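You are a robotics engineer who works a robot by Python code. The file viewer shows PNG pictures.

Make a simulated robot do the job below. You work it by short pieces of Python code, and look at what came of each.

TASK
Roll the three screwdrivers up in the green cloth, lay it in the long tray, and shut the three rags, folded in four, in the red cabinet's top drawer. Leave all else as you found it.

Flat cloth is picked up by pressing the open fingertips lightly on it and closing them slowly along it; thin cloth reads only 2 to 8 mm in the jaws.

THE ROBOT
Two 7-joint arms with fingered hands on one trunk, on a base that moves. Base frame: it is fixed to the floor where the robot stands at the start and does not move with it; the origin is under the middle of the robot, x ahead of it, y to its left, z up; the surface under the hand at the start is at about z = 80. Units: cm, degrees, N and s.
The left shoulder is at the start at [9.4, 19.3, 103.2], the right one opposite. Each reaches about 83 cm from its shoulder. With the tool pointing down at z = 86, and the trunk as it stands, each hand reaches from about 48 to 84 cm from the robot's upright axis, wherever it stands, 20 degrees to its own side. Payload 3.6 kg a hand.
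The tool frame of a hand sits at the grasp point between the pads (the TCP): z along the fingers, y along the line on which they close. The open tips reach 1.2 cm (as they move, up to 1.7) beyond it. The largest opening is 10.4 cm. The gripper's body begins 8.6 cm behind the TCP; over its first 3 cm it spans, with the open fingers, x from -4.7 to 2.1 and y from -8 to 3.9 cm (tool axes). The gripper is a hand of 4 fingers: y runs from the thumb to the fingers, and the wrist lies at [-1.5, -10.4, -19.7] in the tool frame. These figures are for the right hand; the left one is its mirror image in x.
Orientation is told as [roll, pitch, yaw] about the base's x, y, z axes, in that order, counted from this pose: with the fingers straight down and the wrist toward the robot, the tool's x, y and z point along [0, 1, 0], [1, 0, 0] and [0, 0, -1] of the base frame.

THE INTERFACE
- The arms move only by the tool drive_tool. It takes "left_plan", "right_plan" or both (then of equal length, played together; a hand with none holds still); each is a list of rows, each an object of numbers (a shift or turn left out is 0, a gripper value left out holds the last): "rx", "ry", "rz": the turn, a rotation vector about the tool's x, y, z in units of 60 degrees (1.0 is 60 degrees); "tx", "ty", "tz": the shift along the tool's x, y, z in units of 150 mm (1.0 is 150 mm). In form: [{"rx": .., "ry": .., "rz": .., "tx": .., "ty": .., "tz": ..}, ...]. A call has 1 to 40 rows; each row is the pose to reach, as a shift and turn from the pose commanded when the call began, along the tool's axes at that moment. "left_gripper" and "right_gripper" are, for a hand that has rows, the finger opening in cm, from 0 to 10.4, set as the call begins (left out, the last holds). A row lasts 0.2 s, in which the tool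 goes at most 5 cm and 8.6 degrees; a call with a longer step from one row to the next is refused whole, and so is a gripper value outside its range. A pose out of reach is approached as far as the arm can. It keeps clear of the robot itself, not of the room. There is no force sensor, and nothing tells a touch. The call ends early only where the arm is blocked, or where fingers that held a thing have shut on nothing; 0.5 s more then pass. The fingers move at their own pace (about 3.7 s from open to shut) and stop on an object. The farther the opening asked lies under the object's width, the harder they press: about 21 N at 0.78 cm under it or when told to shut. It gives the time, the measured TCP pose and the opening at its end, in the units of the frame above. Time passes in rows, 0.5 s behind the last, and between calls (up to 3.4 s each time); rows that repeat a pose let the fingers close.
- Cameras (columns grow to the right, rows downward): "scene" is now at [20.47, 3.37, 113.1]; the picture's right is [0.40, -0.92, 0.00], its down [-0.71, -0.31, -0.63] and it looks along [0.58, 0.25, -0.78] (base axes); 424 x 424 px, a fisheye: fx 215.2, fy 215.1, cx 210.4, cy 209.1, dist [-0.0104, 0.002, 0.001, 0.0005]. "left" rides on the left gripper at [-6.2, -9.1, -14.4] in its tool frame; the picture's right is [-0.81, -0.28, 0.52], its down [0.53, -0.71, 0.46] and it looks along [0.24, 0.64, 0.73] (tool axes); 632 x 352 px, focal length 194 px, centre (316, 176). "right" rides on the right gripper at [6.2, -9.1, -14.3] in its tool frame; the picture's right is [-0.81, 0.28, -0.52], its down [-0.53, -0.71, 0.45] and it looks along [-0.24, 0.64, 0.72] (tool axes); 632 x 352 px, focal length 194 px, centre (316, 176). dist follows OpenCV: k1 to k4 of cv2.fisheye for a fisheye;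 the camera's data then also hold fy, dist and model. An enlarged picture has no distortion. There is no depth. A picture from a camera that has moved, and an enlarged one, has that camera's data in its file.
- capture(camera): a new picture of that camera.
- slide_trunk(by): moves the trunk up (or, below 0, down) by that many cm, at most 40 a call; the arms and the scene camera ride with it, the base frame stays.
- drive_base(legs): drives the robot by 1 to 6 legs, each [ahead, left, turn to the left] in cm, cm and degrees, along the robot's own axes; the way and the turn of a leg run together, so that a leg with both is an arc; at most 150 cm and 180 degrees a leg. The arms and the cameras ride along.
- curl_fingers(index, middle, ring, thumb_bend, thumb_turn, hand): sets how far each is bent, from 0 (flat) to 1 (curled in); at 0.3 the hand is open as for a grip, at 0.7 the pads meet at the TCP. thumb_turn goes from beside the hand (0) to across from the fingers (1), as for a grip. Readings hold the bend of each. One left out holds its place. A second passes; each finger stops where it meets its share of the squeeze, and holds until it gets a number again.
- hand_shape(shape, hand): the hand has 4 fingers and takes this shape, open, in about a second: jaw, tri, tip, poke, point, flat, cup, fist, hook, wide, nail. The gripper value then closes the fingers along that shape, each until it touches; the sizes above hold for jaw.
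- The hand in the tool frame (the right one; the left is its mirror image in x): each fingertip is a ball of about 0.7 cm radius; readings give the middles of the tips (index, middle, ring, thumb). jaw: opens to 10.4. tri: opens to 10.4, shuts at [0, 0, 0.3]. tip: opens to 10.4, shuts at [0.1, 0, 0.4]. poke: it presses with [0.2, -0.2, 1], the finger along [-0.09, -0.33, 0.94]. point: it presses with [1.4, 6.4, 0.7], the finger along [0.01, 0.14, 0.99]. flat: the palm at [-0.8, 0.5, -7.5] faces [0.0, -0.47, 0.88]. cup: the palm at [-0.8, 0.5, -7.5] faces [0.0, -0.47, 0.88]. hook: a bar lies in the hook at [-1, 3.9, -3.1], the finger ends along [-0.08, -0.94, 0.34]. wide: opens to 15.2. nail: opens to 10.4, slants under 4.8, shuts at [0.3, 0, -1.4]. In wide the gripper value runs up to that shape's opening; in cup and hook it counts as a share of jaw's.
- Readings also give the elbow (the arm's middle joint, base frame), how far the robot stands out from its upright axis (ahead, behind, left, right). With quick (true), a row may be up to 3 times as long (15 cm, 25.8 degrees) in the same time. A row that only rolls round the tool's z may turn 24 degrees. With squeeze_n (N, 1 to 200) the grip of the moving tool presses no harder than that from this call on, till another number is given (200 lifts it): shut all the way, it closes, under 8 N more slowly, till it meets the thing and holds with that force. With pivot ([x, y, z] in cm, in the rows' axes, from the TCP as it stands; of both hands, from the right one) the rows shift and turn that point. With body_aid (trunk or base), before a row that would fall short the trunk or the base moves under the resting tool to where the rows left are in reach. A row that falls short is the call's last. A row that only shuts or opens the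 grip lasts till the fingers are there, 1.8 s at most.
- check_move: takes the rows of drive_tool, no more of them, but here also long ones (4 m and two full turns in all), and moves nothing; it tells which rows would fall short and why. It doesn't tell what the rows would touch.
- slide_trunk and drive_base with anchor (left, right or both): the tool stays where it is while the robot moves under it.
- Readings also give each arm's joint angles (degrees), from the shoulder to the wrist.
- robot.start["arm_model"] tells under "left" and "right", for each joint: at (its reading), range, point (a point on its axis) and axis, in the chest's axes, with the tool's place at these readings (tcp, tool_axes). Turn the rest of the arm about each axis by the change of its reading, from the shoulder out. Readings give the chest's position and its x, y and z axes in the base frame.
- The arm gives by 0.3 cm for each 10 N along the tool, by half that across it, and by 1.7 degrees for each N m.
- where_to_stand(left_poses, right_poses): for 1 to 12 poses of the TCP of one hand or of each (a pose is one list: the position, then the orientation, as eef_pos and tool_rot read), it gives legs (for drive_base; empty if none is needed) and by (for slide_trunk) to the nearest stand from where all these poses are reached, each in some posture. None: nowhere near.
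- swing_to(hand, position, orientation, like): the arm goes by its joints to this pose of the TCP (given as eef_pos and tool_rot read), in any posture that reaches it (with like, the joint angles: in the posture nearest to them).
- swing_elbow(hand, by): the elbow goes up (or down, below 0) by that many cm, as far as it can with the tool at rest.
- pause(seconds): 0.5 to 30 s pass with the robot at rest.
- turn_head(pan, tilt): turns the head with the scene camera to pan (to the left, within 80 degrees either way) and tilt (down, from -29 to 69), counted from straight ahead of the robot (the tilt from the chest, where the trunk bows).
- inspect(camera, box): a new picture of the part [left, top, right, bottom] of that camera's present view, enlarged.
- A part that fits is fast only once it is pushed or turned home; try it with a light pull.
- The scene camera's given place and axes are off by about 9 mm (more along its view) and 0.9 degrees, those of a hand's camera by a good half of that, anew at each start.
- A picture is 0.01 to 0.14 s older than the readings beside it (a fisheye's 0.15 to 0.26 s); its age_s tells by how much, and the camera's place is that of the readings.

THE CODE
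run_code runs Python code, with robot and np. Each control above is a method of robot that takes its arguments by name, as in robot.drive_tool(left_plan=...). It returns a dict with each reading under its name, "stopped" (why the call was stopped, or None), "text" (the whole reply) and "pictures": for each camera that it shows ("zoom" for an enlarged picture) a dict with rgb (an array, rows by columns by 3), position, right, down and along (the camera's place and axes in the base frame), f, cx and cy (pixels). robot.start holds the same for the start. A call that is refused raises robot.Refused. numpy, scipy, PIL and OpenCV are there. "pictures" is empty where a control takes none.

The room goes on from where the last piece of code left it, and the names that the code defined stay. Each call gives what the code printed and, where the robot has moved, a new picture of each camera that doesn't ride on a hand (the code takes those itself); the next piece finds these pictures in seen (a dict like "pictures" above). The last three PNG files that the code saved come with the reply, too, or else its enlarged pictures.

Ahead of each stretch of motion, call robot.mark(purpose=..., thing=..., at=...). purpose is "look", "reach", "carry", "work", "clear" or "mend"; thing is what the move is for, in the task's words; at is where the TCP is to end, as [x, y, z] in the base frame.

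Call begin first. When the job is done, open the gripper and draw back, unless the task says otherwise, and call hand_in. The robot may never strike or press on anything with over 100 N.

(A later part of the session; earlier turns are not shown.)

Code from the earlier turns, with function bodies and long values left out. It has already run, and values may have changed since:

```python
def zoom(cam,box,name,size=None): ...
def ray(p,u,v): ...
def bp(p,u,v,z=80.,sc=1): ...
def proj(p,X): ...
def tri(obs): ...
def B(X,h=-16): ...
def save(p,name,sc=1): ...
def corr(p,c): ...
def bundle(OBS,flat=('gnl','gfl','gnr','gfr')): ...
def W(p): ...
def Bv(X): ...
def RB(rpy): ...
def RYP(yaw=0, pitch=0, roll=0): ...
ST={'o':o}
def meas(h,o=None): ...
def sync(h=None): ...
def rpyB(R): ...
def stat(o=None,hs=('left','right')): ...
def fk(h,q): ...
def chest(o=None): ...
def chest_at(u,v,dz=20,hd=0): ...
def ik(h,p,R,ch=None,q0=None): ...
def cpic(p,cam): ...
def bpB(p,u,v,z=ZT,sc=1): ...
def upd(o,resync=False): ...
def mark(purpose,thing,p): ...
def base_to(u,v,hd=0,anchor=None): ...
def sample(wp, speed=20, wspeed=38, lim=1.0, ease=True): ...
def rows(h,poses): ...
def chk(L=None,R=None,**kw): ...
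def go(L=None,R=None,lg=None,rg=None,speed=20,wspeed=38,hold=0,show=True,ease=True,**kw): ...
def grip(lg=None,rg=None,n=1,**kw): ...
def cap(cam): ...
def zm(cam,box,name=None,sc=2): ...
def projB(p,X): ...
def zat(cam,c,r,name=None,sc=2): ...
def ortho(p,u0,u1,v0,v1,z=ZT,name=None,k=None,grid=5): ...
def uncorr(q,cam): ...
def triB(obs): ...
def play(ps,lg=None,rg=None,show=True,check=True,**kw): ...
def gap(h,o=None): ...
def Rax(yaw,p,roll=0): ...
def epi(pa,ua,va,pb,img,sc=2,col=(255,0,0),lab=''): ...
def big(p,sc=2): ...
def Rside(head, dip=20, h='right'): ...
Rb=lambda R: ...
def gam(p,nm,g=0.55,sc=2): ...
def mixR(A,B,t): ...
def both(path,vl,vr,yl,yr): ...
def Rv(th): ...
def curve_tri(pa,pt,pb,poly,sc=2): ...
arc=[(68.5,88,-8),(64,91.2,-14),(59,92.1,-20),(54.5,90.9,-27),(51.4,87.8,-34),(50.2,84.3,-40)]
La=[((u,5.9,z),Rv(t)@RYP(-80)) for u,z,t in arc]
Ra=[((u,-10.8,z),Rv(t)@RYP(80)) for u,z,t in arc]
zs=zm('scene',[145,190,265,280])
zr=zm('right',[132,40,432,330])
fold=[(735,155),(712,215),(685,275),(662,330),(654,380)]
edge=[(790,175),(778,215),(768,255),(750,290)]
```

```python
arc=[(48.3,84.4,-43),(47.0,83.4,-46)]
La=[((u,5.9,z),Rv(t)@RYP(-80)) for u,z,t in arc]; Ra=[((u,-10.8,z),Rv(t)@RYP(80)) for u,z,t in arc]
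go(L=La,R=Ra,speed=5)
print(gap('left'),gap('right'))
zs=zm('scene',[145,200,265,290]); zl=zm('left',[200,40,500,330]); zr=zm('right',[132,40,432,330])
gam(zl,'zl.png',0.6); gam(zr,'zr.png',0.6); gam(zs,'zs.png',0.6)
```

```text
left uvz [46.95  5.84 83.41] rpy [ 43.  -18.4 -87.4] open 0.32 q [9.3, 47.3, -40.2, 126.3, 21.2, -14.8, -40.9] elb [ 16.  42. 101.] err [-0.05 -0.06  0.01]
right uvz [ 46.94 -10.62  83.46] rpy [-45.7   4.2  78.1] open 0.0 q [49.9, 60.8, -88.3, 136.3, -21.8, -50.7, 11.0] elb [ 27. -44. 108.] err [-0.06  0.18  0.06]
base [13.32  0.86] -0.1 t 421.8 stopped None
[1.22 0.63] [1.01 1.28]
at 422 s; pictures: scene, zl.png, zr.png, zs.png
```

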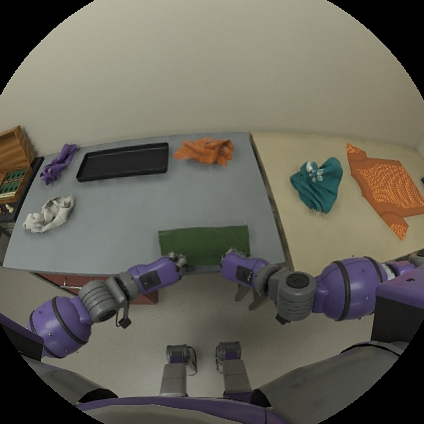

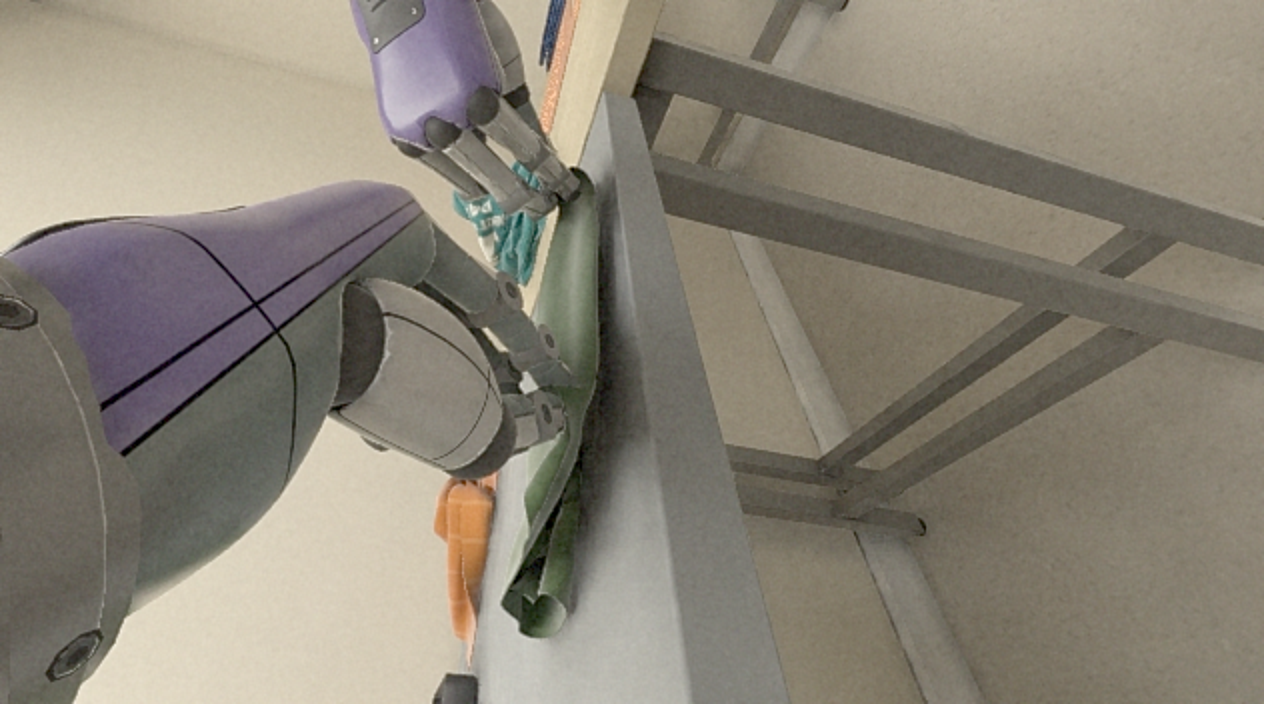

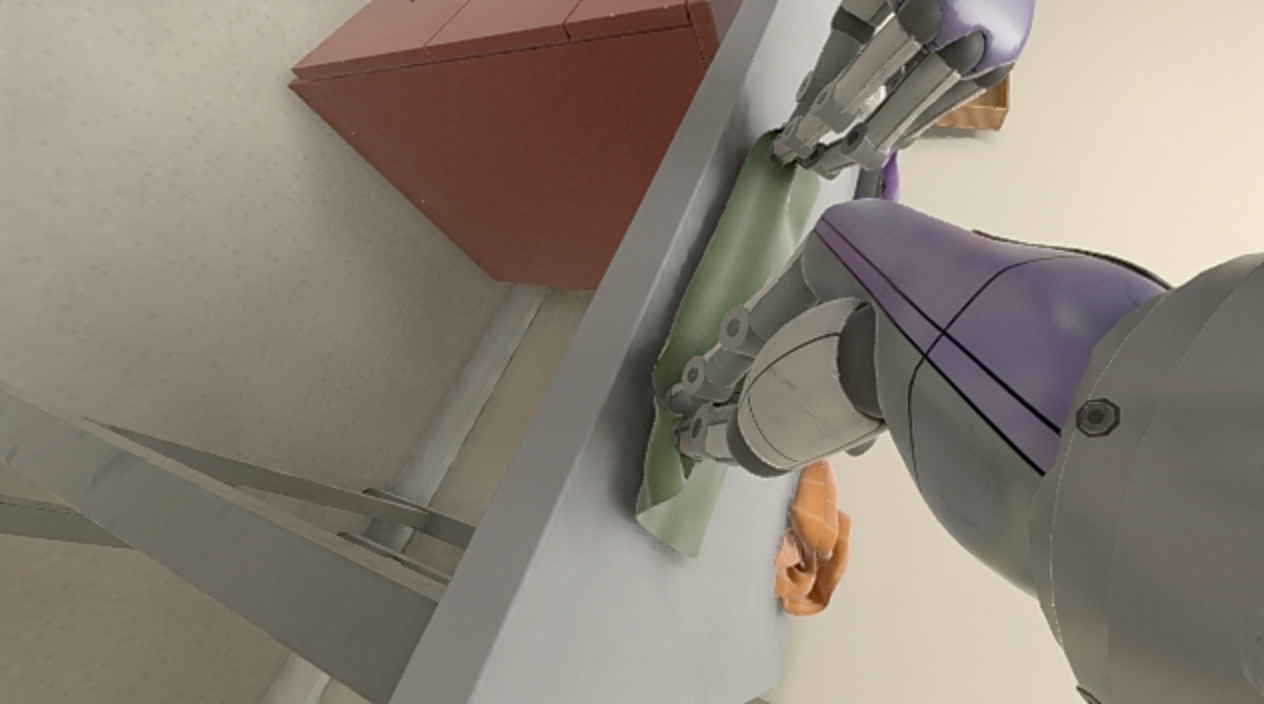

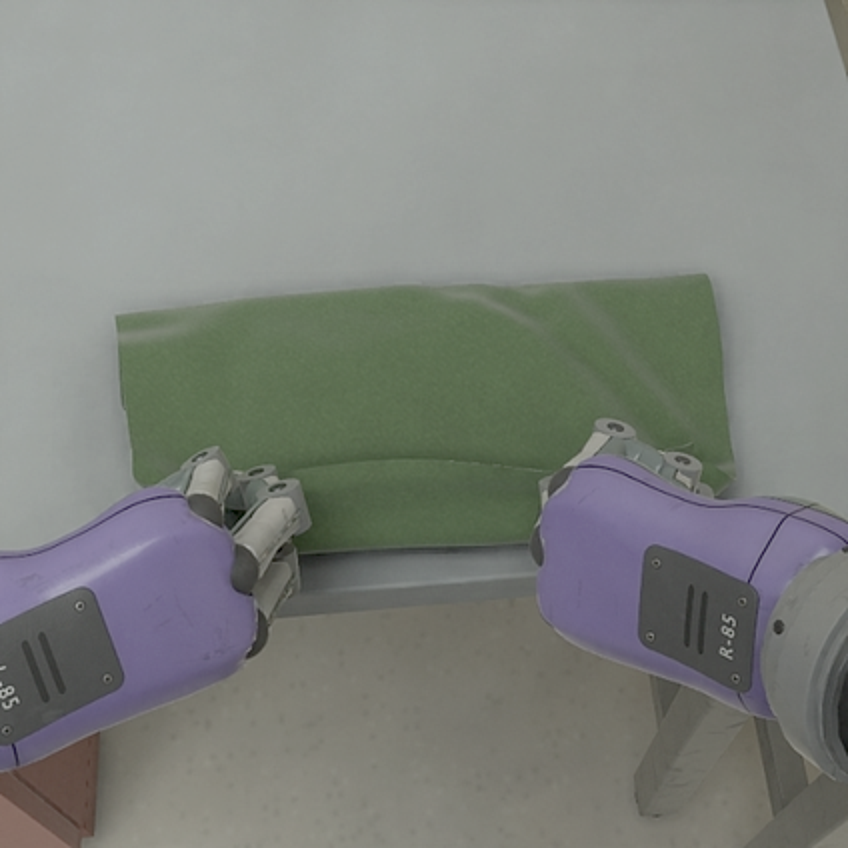

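```python
edge=[(795,170),(783,210),(775,245),(760,280)]
fold=[(745,150),(718,215),(690,275),(664,335),(654,380)]
for pt in [(320,552),(400,548),(500,545)]: print('fold',curve_tri(zs,pt,zr,fold))
for pt in [(320,466),(400,459),(480,463)]: print('edge',curve_tri(zs,pt,zr,edge))
ortho(zs,42,64,-18,14,81.8,'o.png',grid=2)
gam(zm('right',[270,90,380,200]),'zr.png',0.7); gam(zm('left',[290,190,400,330]),'zl.png',0.6)
```

```text
fold (array([46.2 ,  2.55, 80.62]), 0.01)
fold (array([46.12, -0.61, 80.63]), 0.01)
fold (array([46.02, -4.59, 80.51]), 0.01)
edge (array([48.93,  2.33, 82.73]), 0.01)
edge (array([48.95, -0.82, 82.81]), 0.01)
edge (array([47.96, -3.58, 83.35]), 0.49)
at 422 s; pictures: o.png, zr.png, zl.png
```

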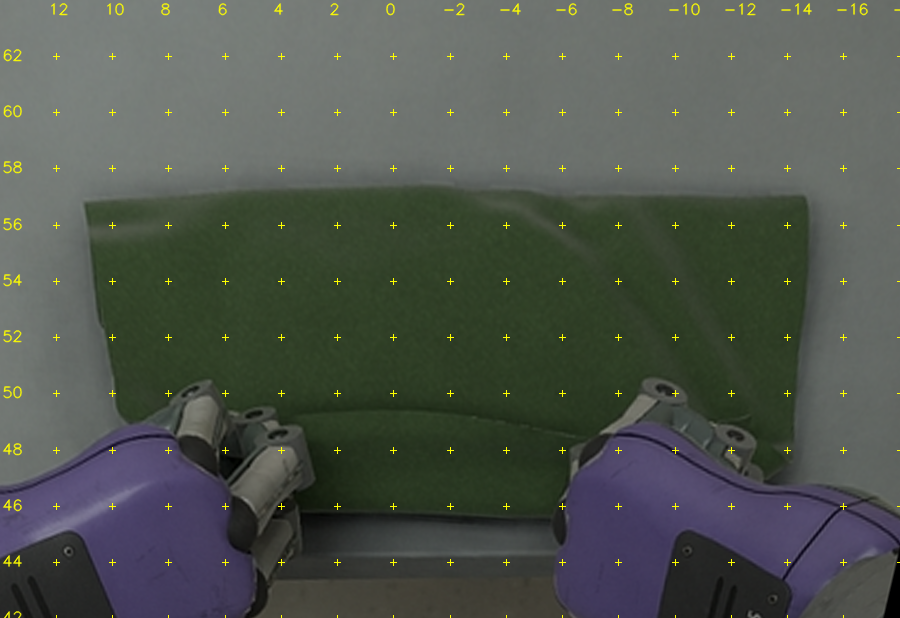

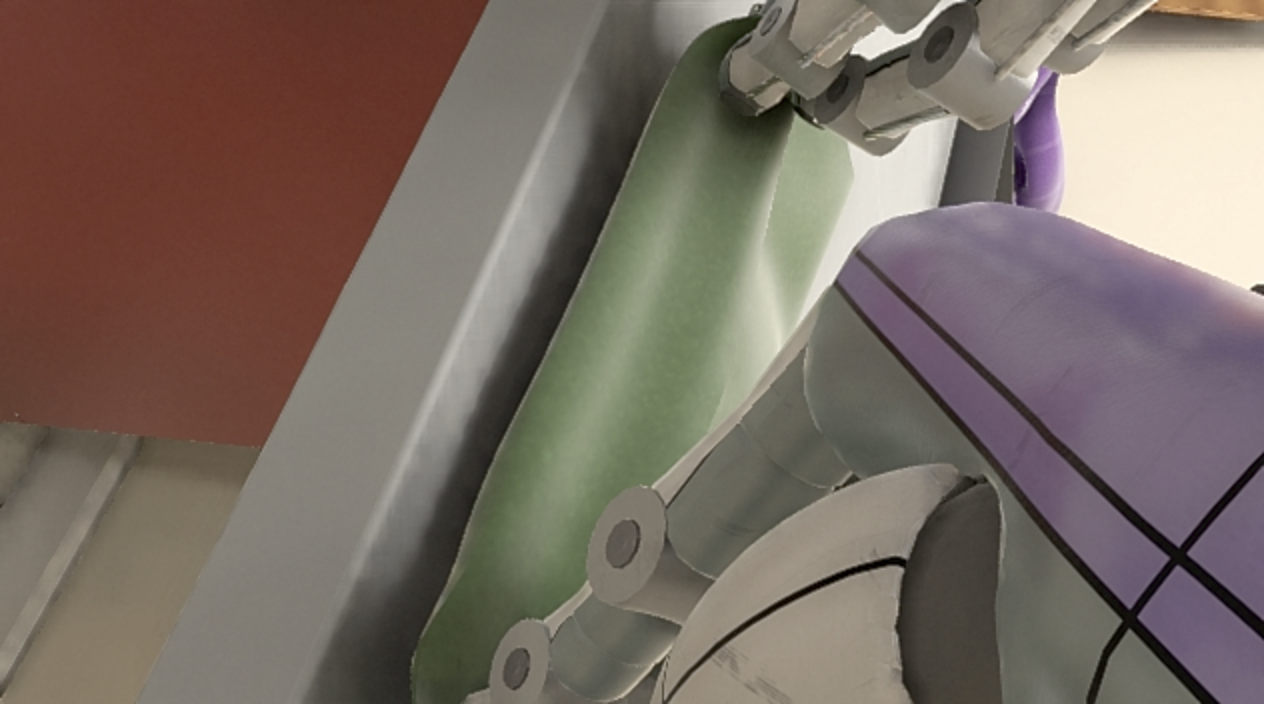

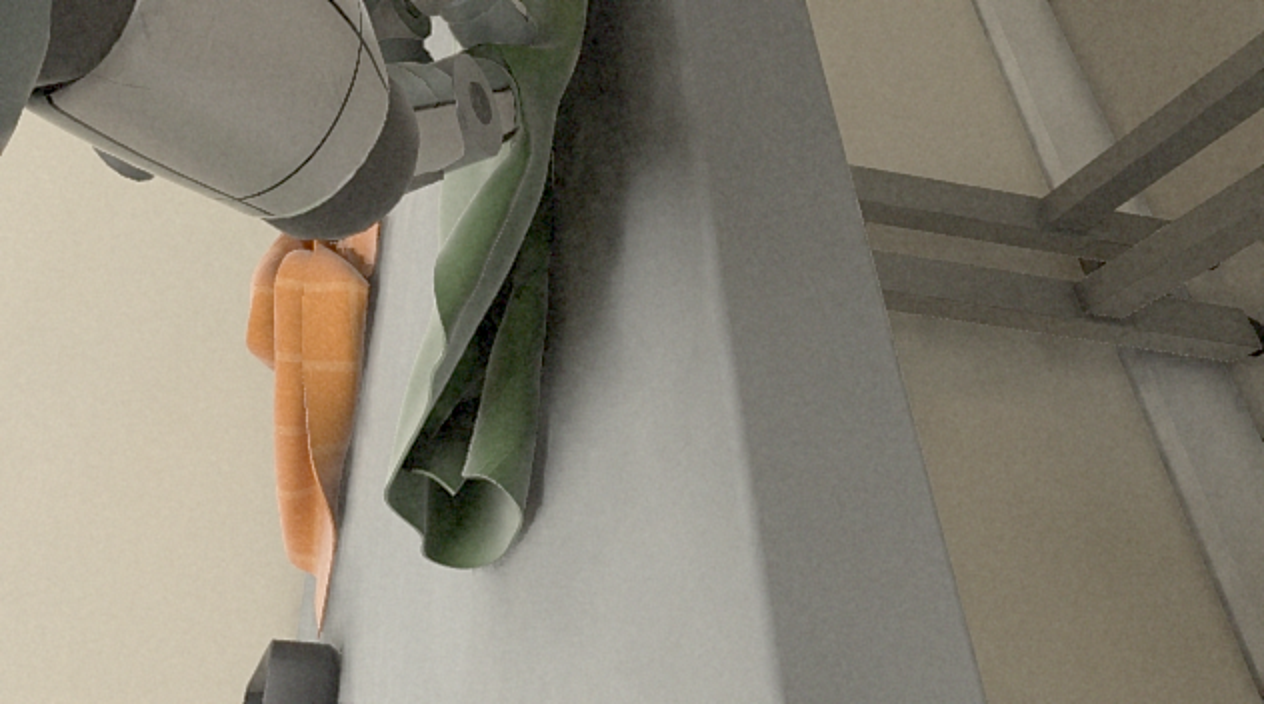

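```python
mark('work','green cloth',(43.5,1.8,81.8))
grip(lg=3.0)
L=[((47.6,5.6,86.3),Rv(-35)@RYP(-82),10),((51,2.4,86),Rv(-12)@RYP(-86)),((51,1.8,82.85),Rv(-8)@RYP(-88),7),((48,1.8,82.1),Rv(-8)@RYP(-88),5),((43.6,1.8,81.8),Rv(-8)@RYP(-88),5)]
go(L=L,speed=12)
print(gap('right'))
zs=zm('scene',[145,200,265,290]); zl=zm('left',[200,40,500,330]); zr=zm('right',[132,40,432,330])
gam(zl,'zl.png',0.6); gam(zr,'zr.png',0.6); gam(zs,'zs.png',0.6)
```

```text
left uvz [46.99  5.93 83.43] rpy [ 43.1 -18.3 -87.3] open 3.1 q [9.2, 47.3, -40.0, 126.3, 21.2, -14.8, -40.9] elb [ 16.  42. 101.] err [-0.01  0.03  0.03]
base [13.32  0.86] -0.1 t 422.9 stopped None
left uvz [43.55  1.74 81.88] rpy [  7.7  -2.7 -88.1] open 3.1 q [37.7, 38.7, -54.0, 124.7, 47.6, -60.5, -30.4] elb [27. 38. 99.] err [-0.05 -0.06  0.08]
base [13.32  0.86] -0.1 t 426.4 stopped None
[0.9  1.27]
at 427 s; pictures: scene, zl.png, zr.png, zs.png
```

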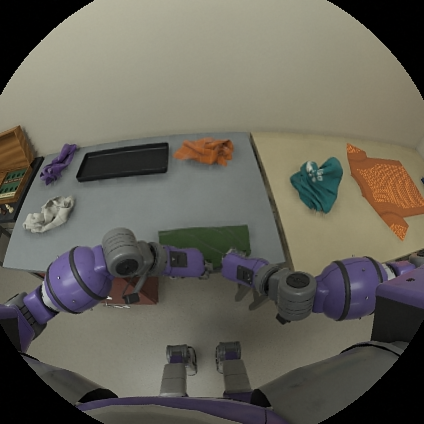

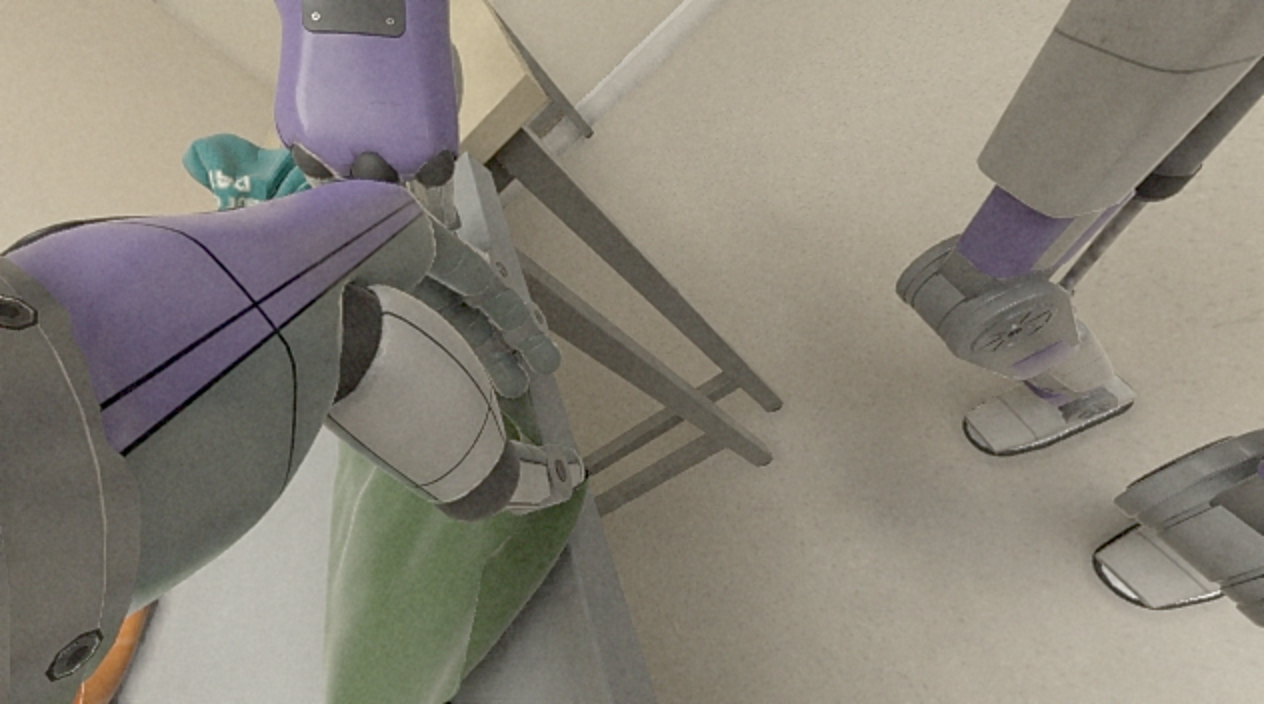

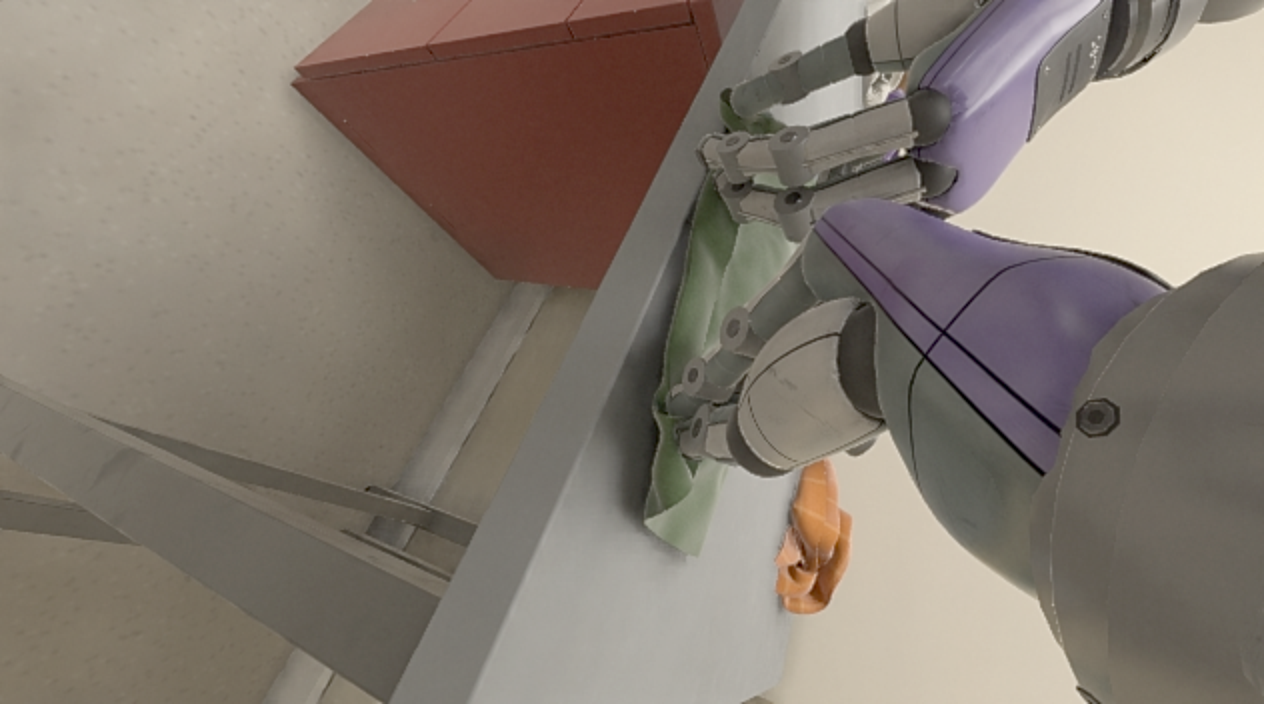

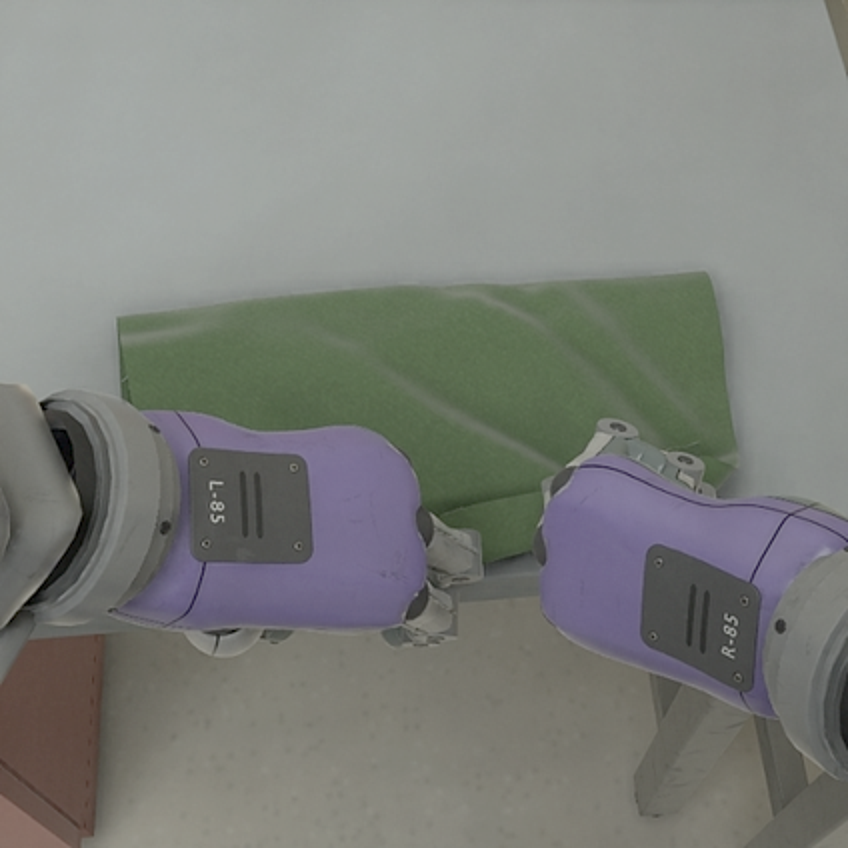

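```python
mark('clear','green cloth',(46,16,90))
go(L=[((40.8,1.8,81.3),Rv(-8)@RYP(-88),5)],R=[((46.3,-10.8,83.0),Rv(-46)@RYP(80))],speed=5,show=False)
grip(rg=2.6)
go(L=[((40.5,3,85),Rv(-8)@RYP(-85),10),((45,14,90),RYP(-60,-8))],R=[((45.3,-11,85.5),Rv(-35)@RYP(76),8),((47,-21,90),RYP(50,-8))],speed=16)
zs=zm('scene',[145,200,265,290]); gam(zs,'zs.png',0.6)
pr=cap('right'); pl=cap('left'); gam(pr,'r.png',0.7); gam(pl,'l.png',0.7)
```

```text
right uvz [ 46.22 -10.76  82.98] rpy [-45.7   4.4  78.1] open 2.46 q [49.9, 60.8, -90.3, 136.1, -24.1, -51.3, 12.6] elb [ 27. -44. 108.] err [-0.08  0.04 -0.02]
base [13.32  0.86] -0.1 t 428.7 stopped None
left uvz [44.99 13.95 90.07] rpy [ -0.2  -8.1 -60. ] open 3.1 q [21.8, 66.2, -28.0, 138.6, 59.7, -46.1, -8.2] elb [ 21.  48. 109.] err [-0.01 -0.05  0.07]
right uvz [ 46.97 -21.05  89.96] rpy [ 0.  -7.8 50. ] open 2.46 q [67.3, 89.8, -81.0, 133.1, 65.3, -20.2, -1.9] elb [ 21. -50. 121.] err [-0.03 -0.05 -0.04]
base [13.32  0.86] -0.1 t 431.1 stopped None
at 431 s; pictures: scene, zs.png, r.png, l.png
```

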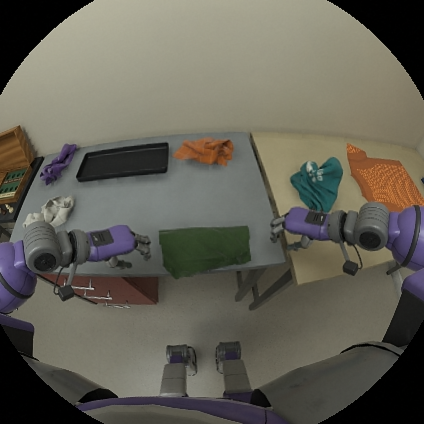

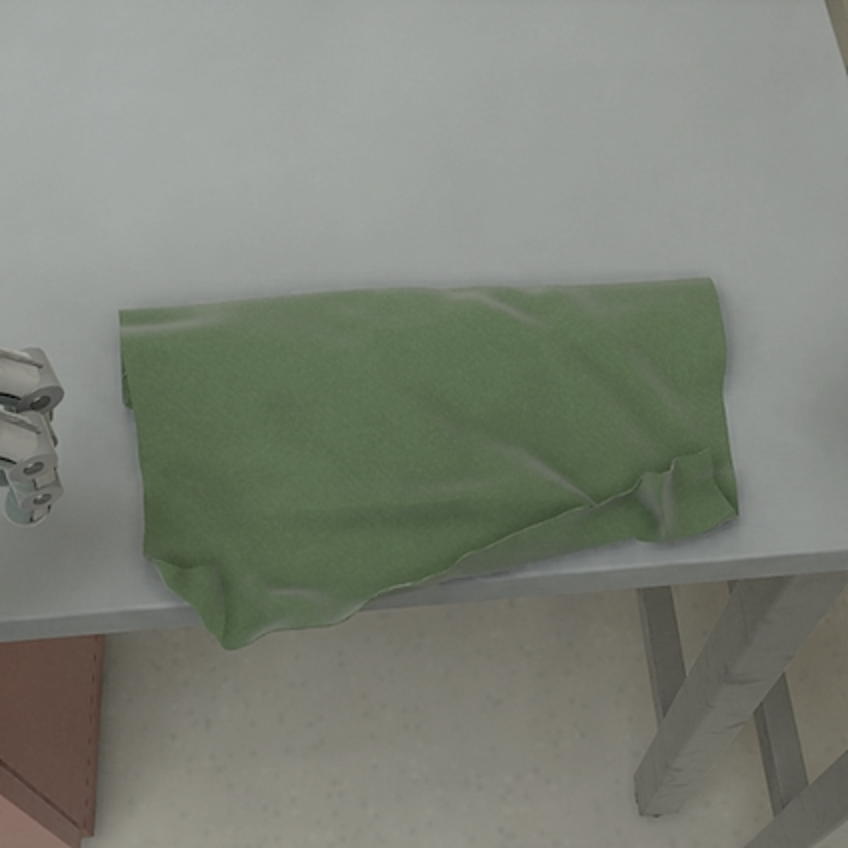

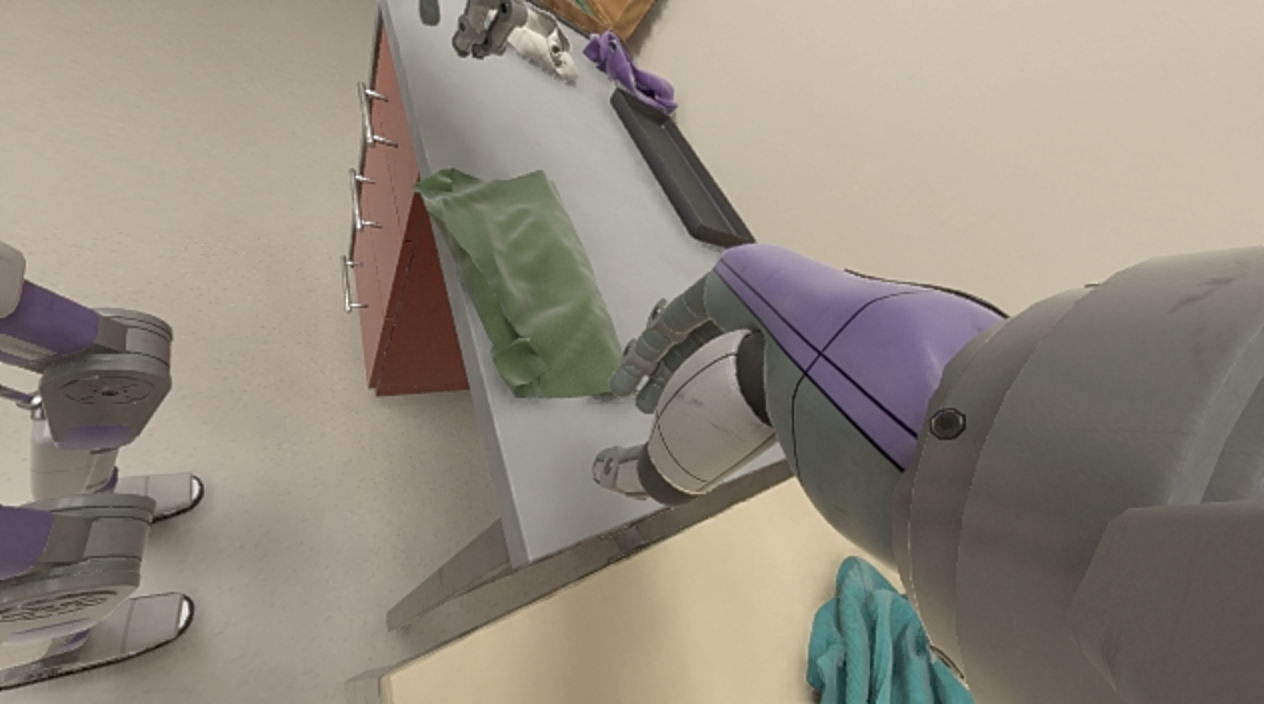

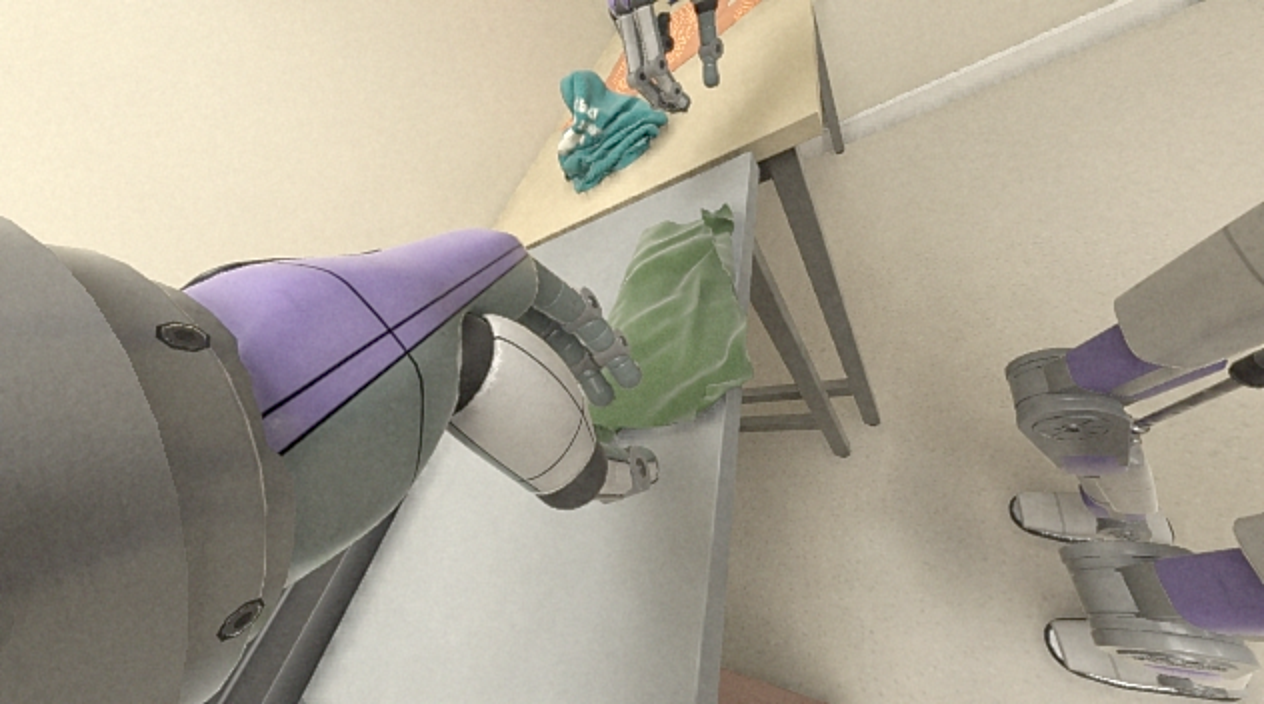

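```python
print(triB([(zs,120,311,2),(pr,543,172,2)]))
far=[(543,172),(560,205),(583,250),(600,295),(615,335)]
for pt in [(200,303),(300,294),(400,289),(480,289)]: print('far',curve_tri(zs,pt,pr,far))
ortho(zs,40,62,-18,14,82,'o.png',grid=2)
gam(zm('right',[200,70,330,210]),'zr.png',0.8); gam(zm('left',[280,90,400,230]),'zl.png',0.9)
```

```text
(array([55.8 , 10.67, 82.64]), [0.63, 0.63])
far (array([58.17,  7.67, 79.95]), 0.0)
far (array([58.13,  3.21, 80.3 ]), 0.01)
far (array([58.04, -1.23, 80.33]), 0.01)
far (array([57.57, -4.77, 80.66]), 0.01)
at 431 s; pictures: o.png, zr.png, zl.png
```

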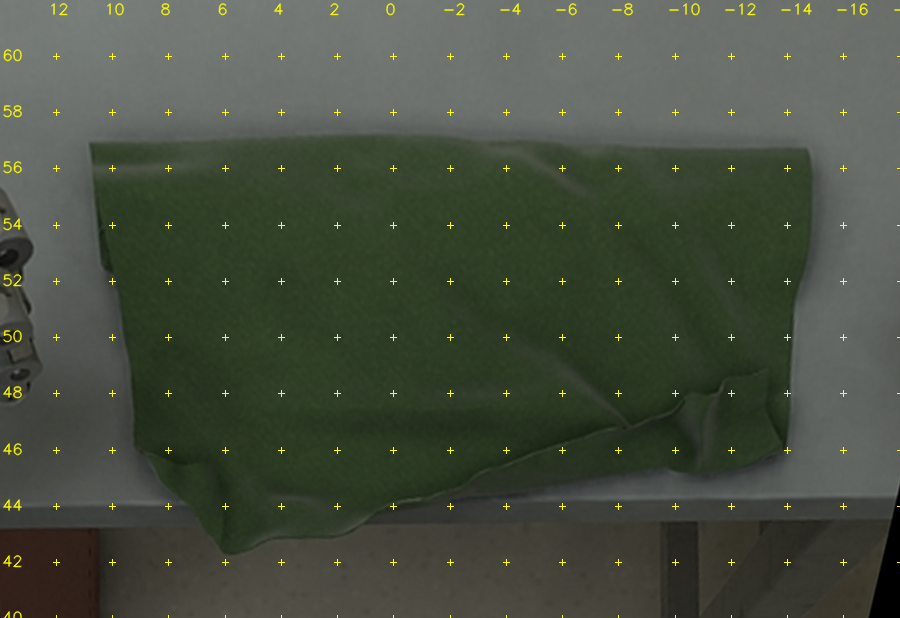

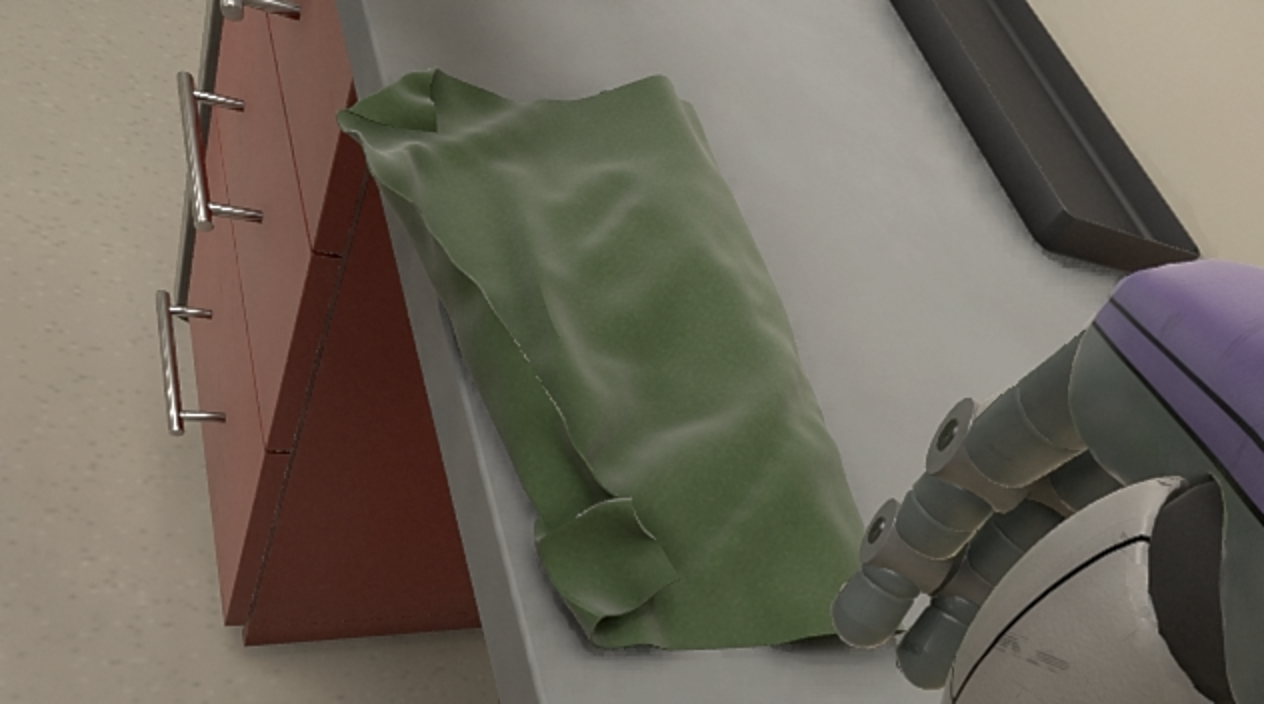

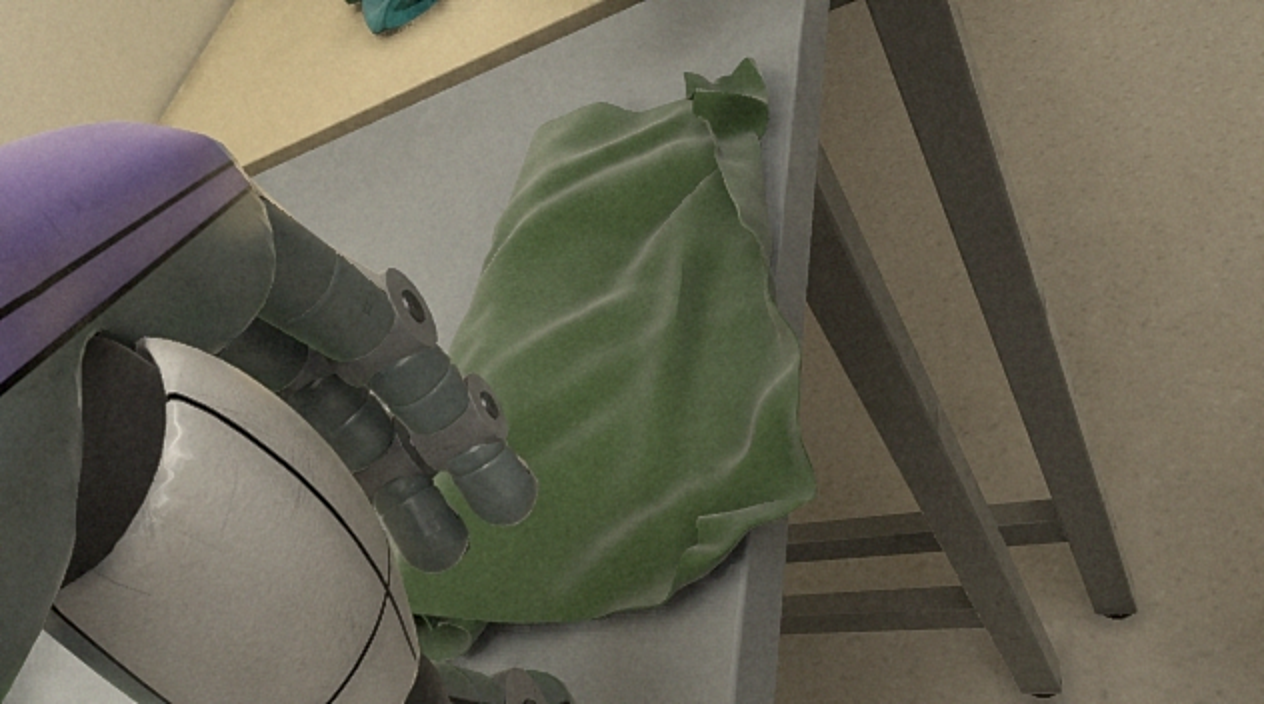

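```python
mark('reach','green cloth roll',(55.1,1.5,81.35))
upd(robot.hand_shape(shape='jaw',hand='left'))
go(L=[((52,5,88),RYP(-18,-3)),((55.1,1.5,85),RYP(0)),((55.1,1.5,81.4),RYP(0),5)],lg=7.0,speed=16)
gam(zm('scene',[145,200,265,290]),'zs.png',0.6)
gam(zm('right',[180,20,340,210]),'zr.png',0.8); gam(zm('left',[250,80,470,330]),'zl.png',0.8)
```

```text
left uvz [55.1   1.45 81.45] rpy [ 0.1  0.1 -0.1] open 6.96 q [34.6, 12.4, -47.6, 112.4, -9.8, -87.1, 48.3] elb [27. 25. 94.] err [ 0.   -0.05  0.05]
base [13.32  0.86] -0.1 t 435.1 stopped None
at 435 s; pictures: scene, zs.png, zr.png, zl.png
```

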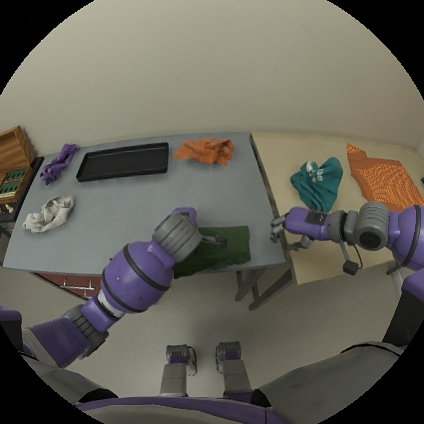

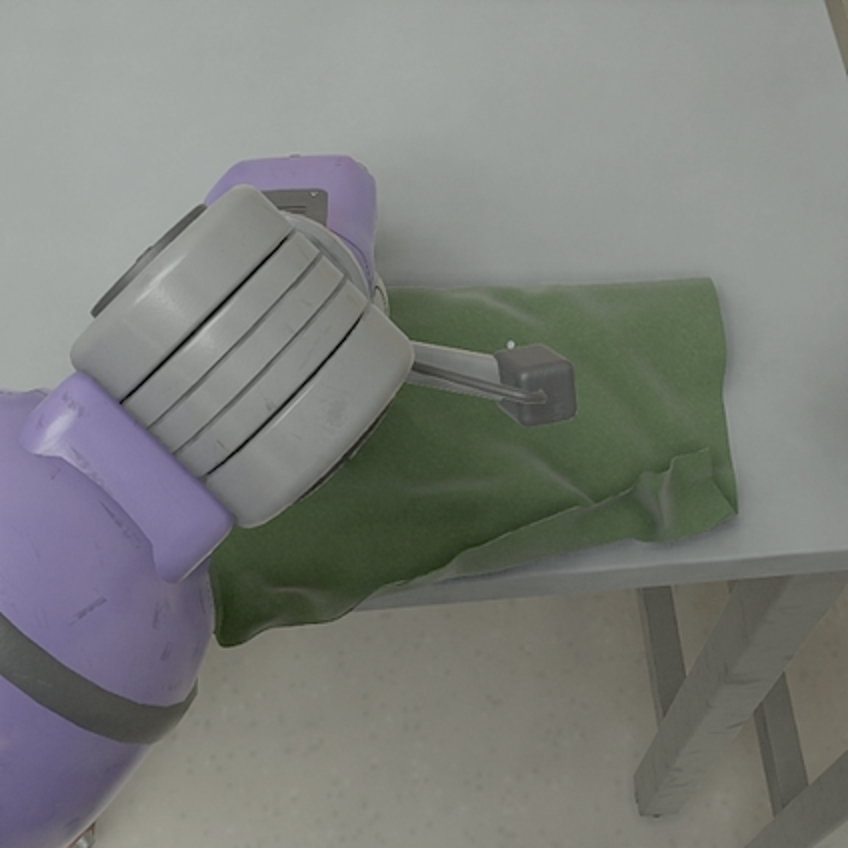

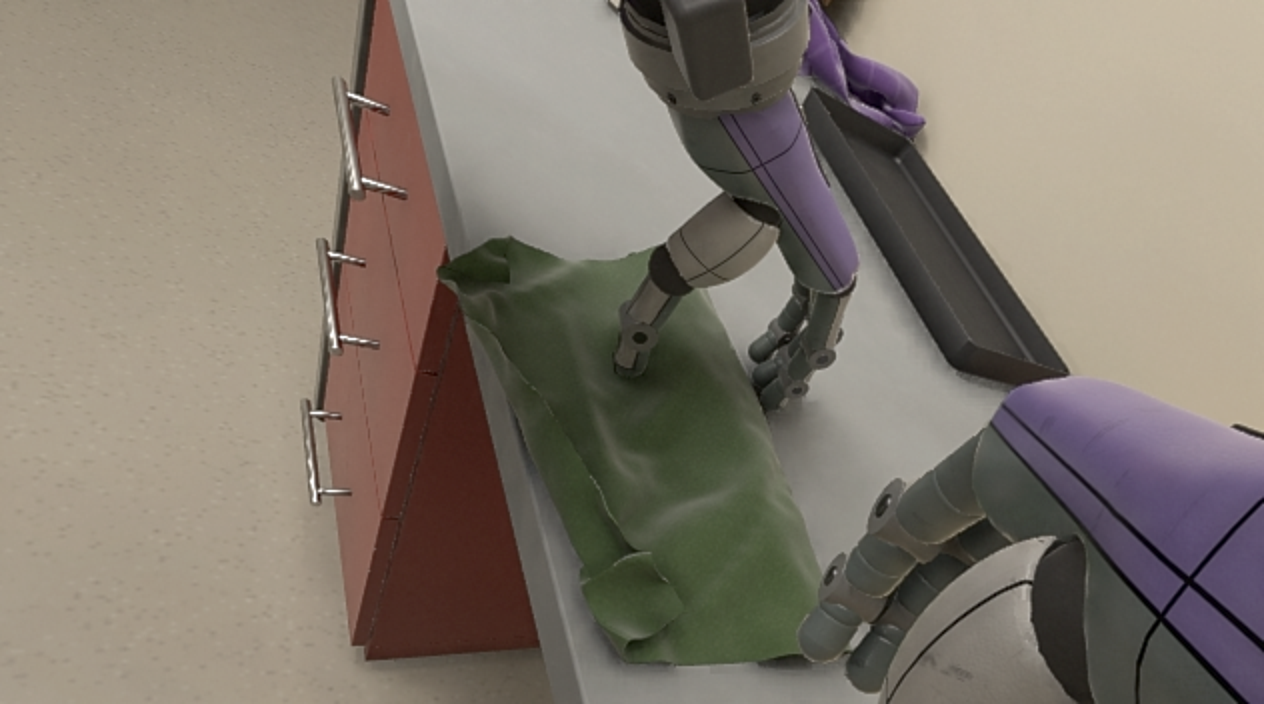

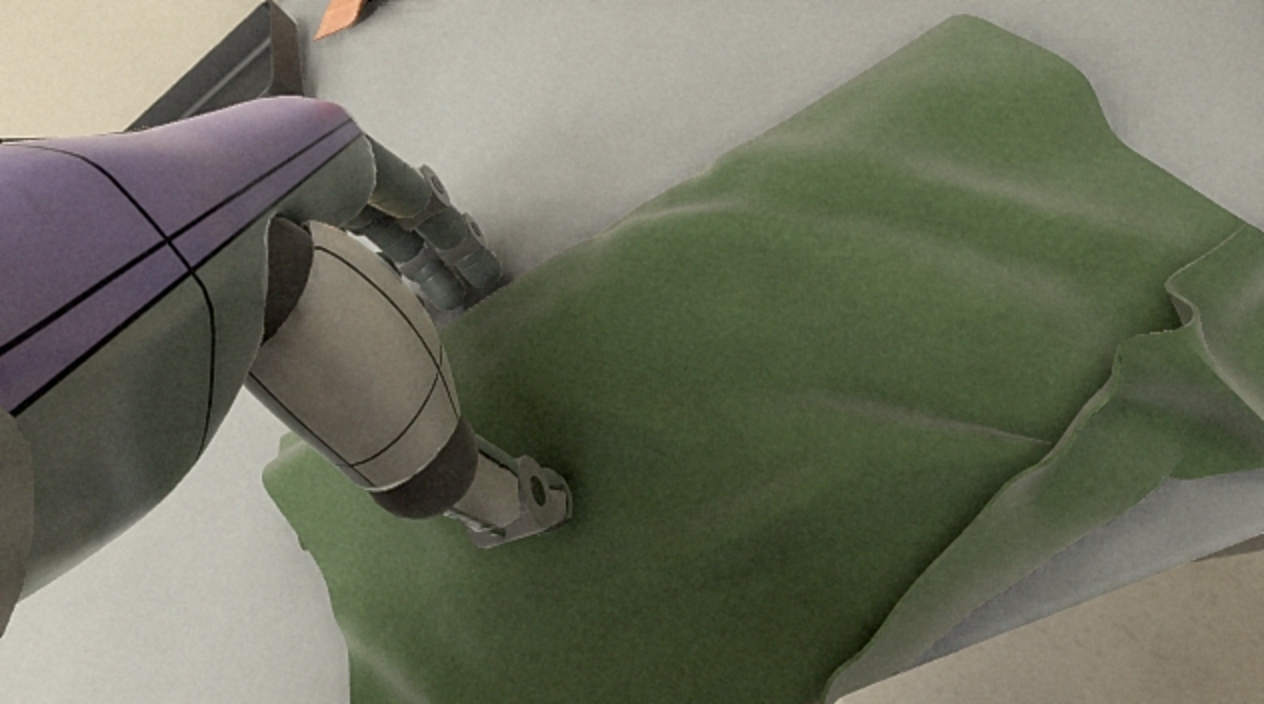

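```python
go(L=[((55.1,1.5,81.25),RYP(0))],lg=0,speed=1,squeeze_n=7,hold=8,show=False)
print(ST['o']['left_opening'],ST['o']['left_fingertips'])
grip(lg=0)
print(ST['o']['left_opening'],ST['o']['left_fingertips'])
mark('carry','green cloth roll',(87,31,82))
go(L=[((55.1,1.5,84.5),RYP(0))],speed=4)
print(ST['o']['left_opening'],ST['o']['left_fingertips'])
gam(zm('scene',[145,200,265,290]),'zs.png',0.6)
gam(zm('right',[180,20,340,210]),'zr.png',0.8); gam(zm('left',[250,80,470,330]),'zl.png',0.8)
```

```text
1.16 [[-0.7, 0.53, 0.47], [1.11, 0.28, 0.47], [2.8, 0.13, 0.06], [-0.09, -3.65, 0.34]]
left uvz [55.06  1.42 81.31] rpy [ 0.   0.1 -0.1] open 1.16 q [34.5, 12.4, -47.6, 112.2, -9.9, -86.8, 48.4] elb [27. 25. 93.] err [-0.04 -0.08  0.06]
base [13.32  0.86] -0.1 t 440.4 stopped None
1.16 [[-0.7, 0.53, 0.47], [1.11, 0.28, 0.47], [2.8, 0.13, 0.06], [-0.09, -3.65, 0.34]]
left uvz [55.09  1.48 84.53] rpy [ 0.   0.  -0.1] open 1.13 q [36.1, 11.4, -46.4, 116.6, -8.8, -92.7, 46.2] elb [28. 24. 94.] err [-0.01 -0.02  0.03]
base [13.32  0.86] -0.1 t 442.2 stopped None
1.13 [[-0.7, 0.53, 0.47], [1.11, 0.28, 0.47], [2.8, 0.13, 0.06], [-0.09, -3.65, 0.34]]
at 444 s; pictures: scene, zs.png, zr.png, zl.png
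```

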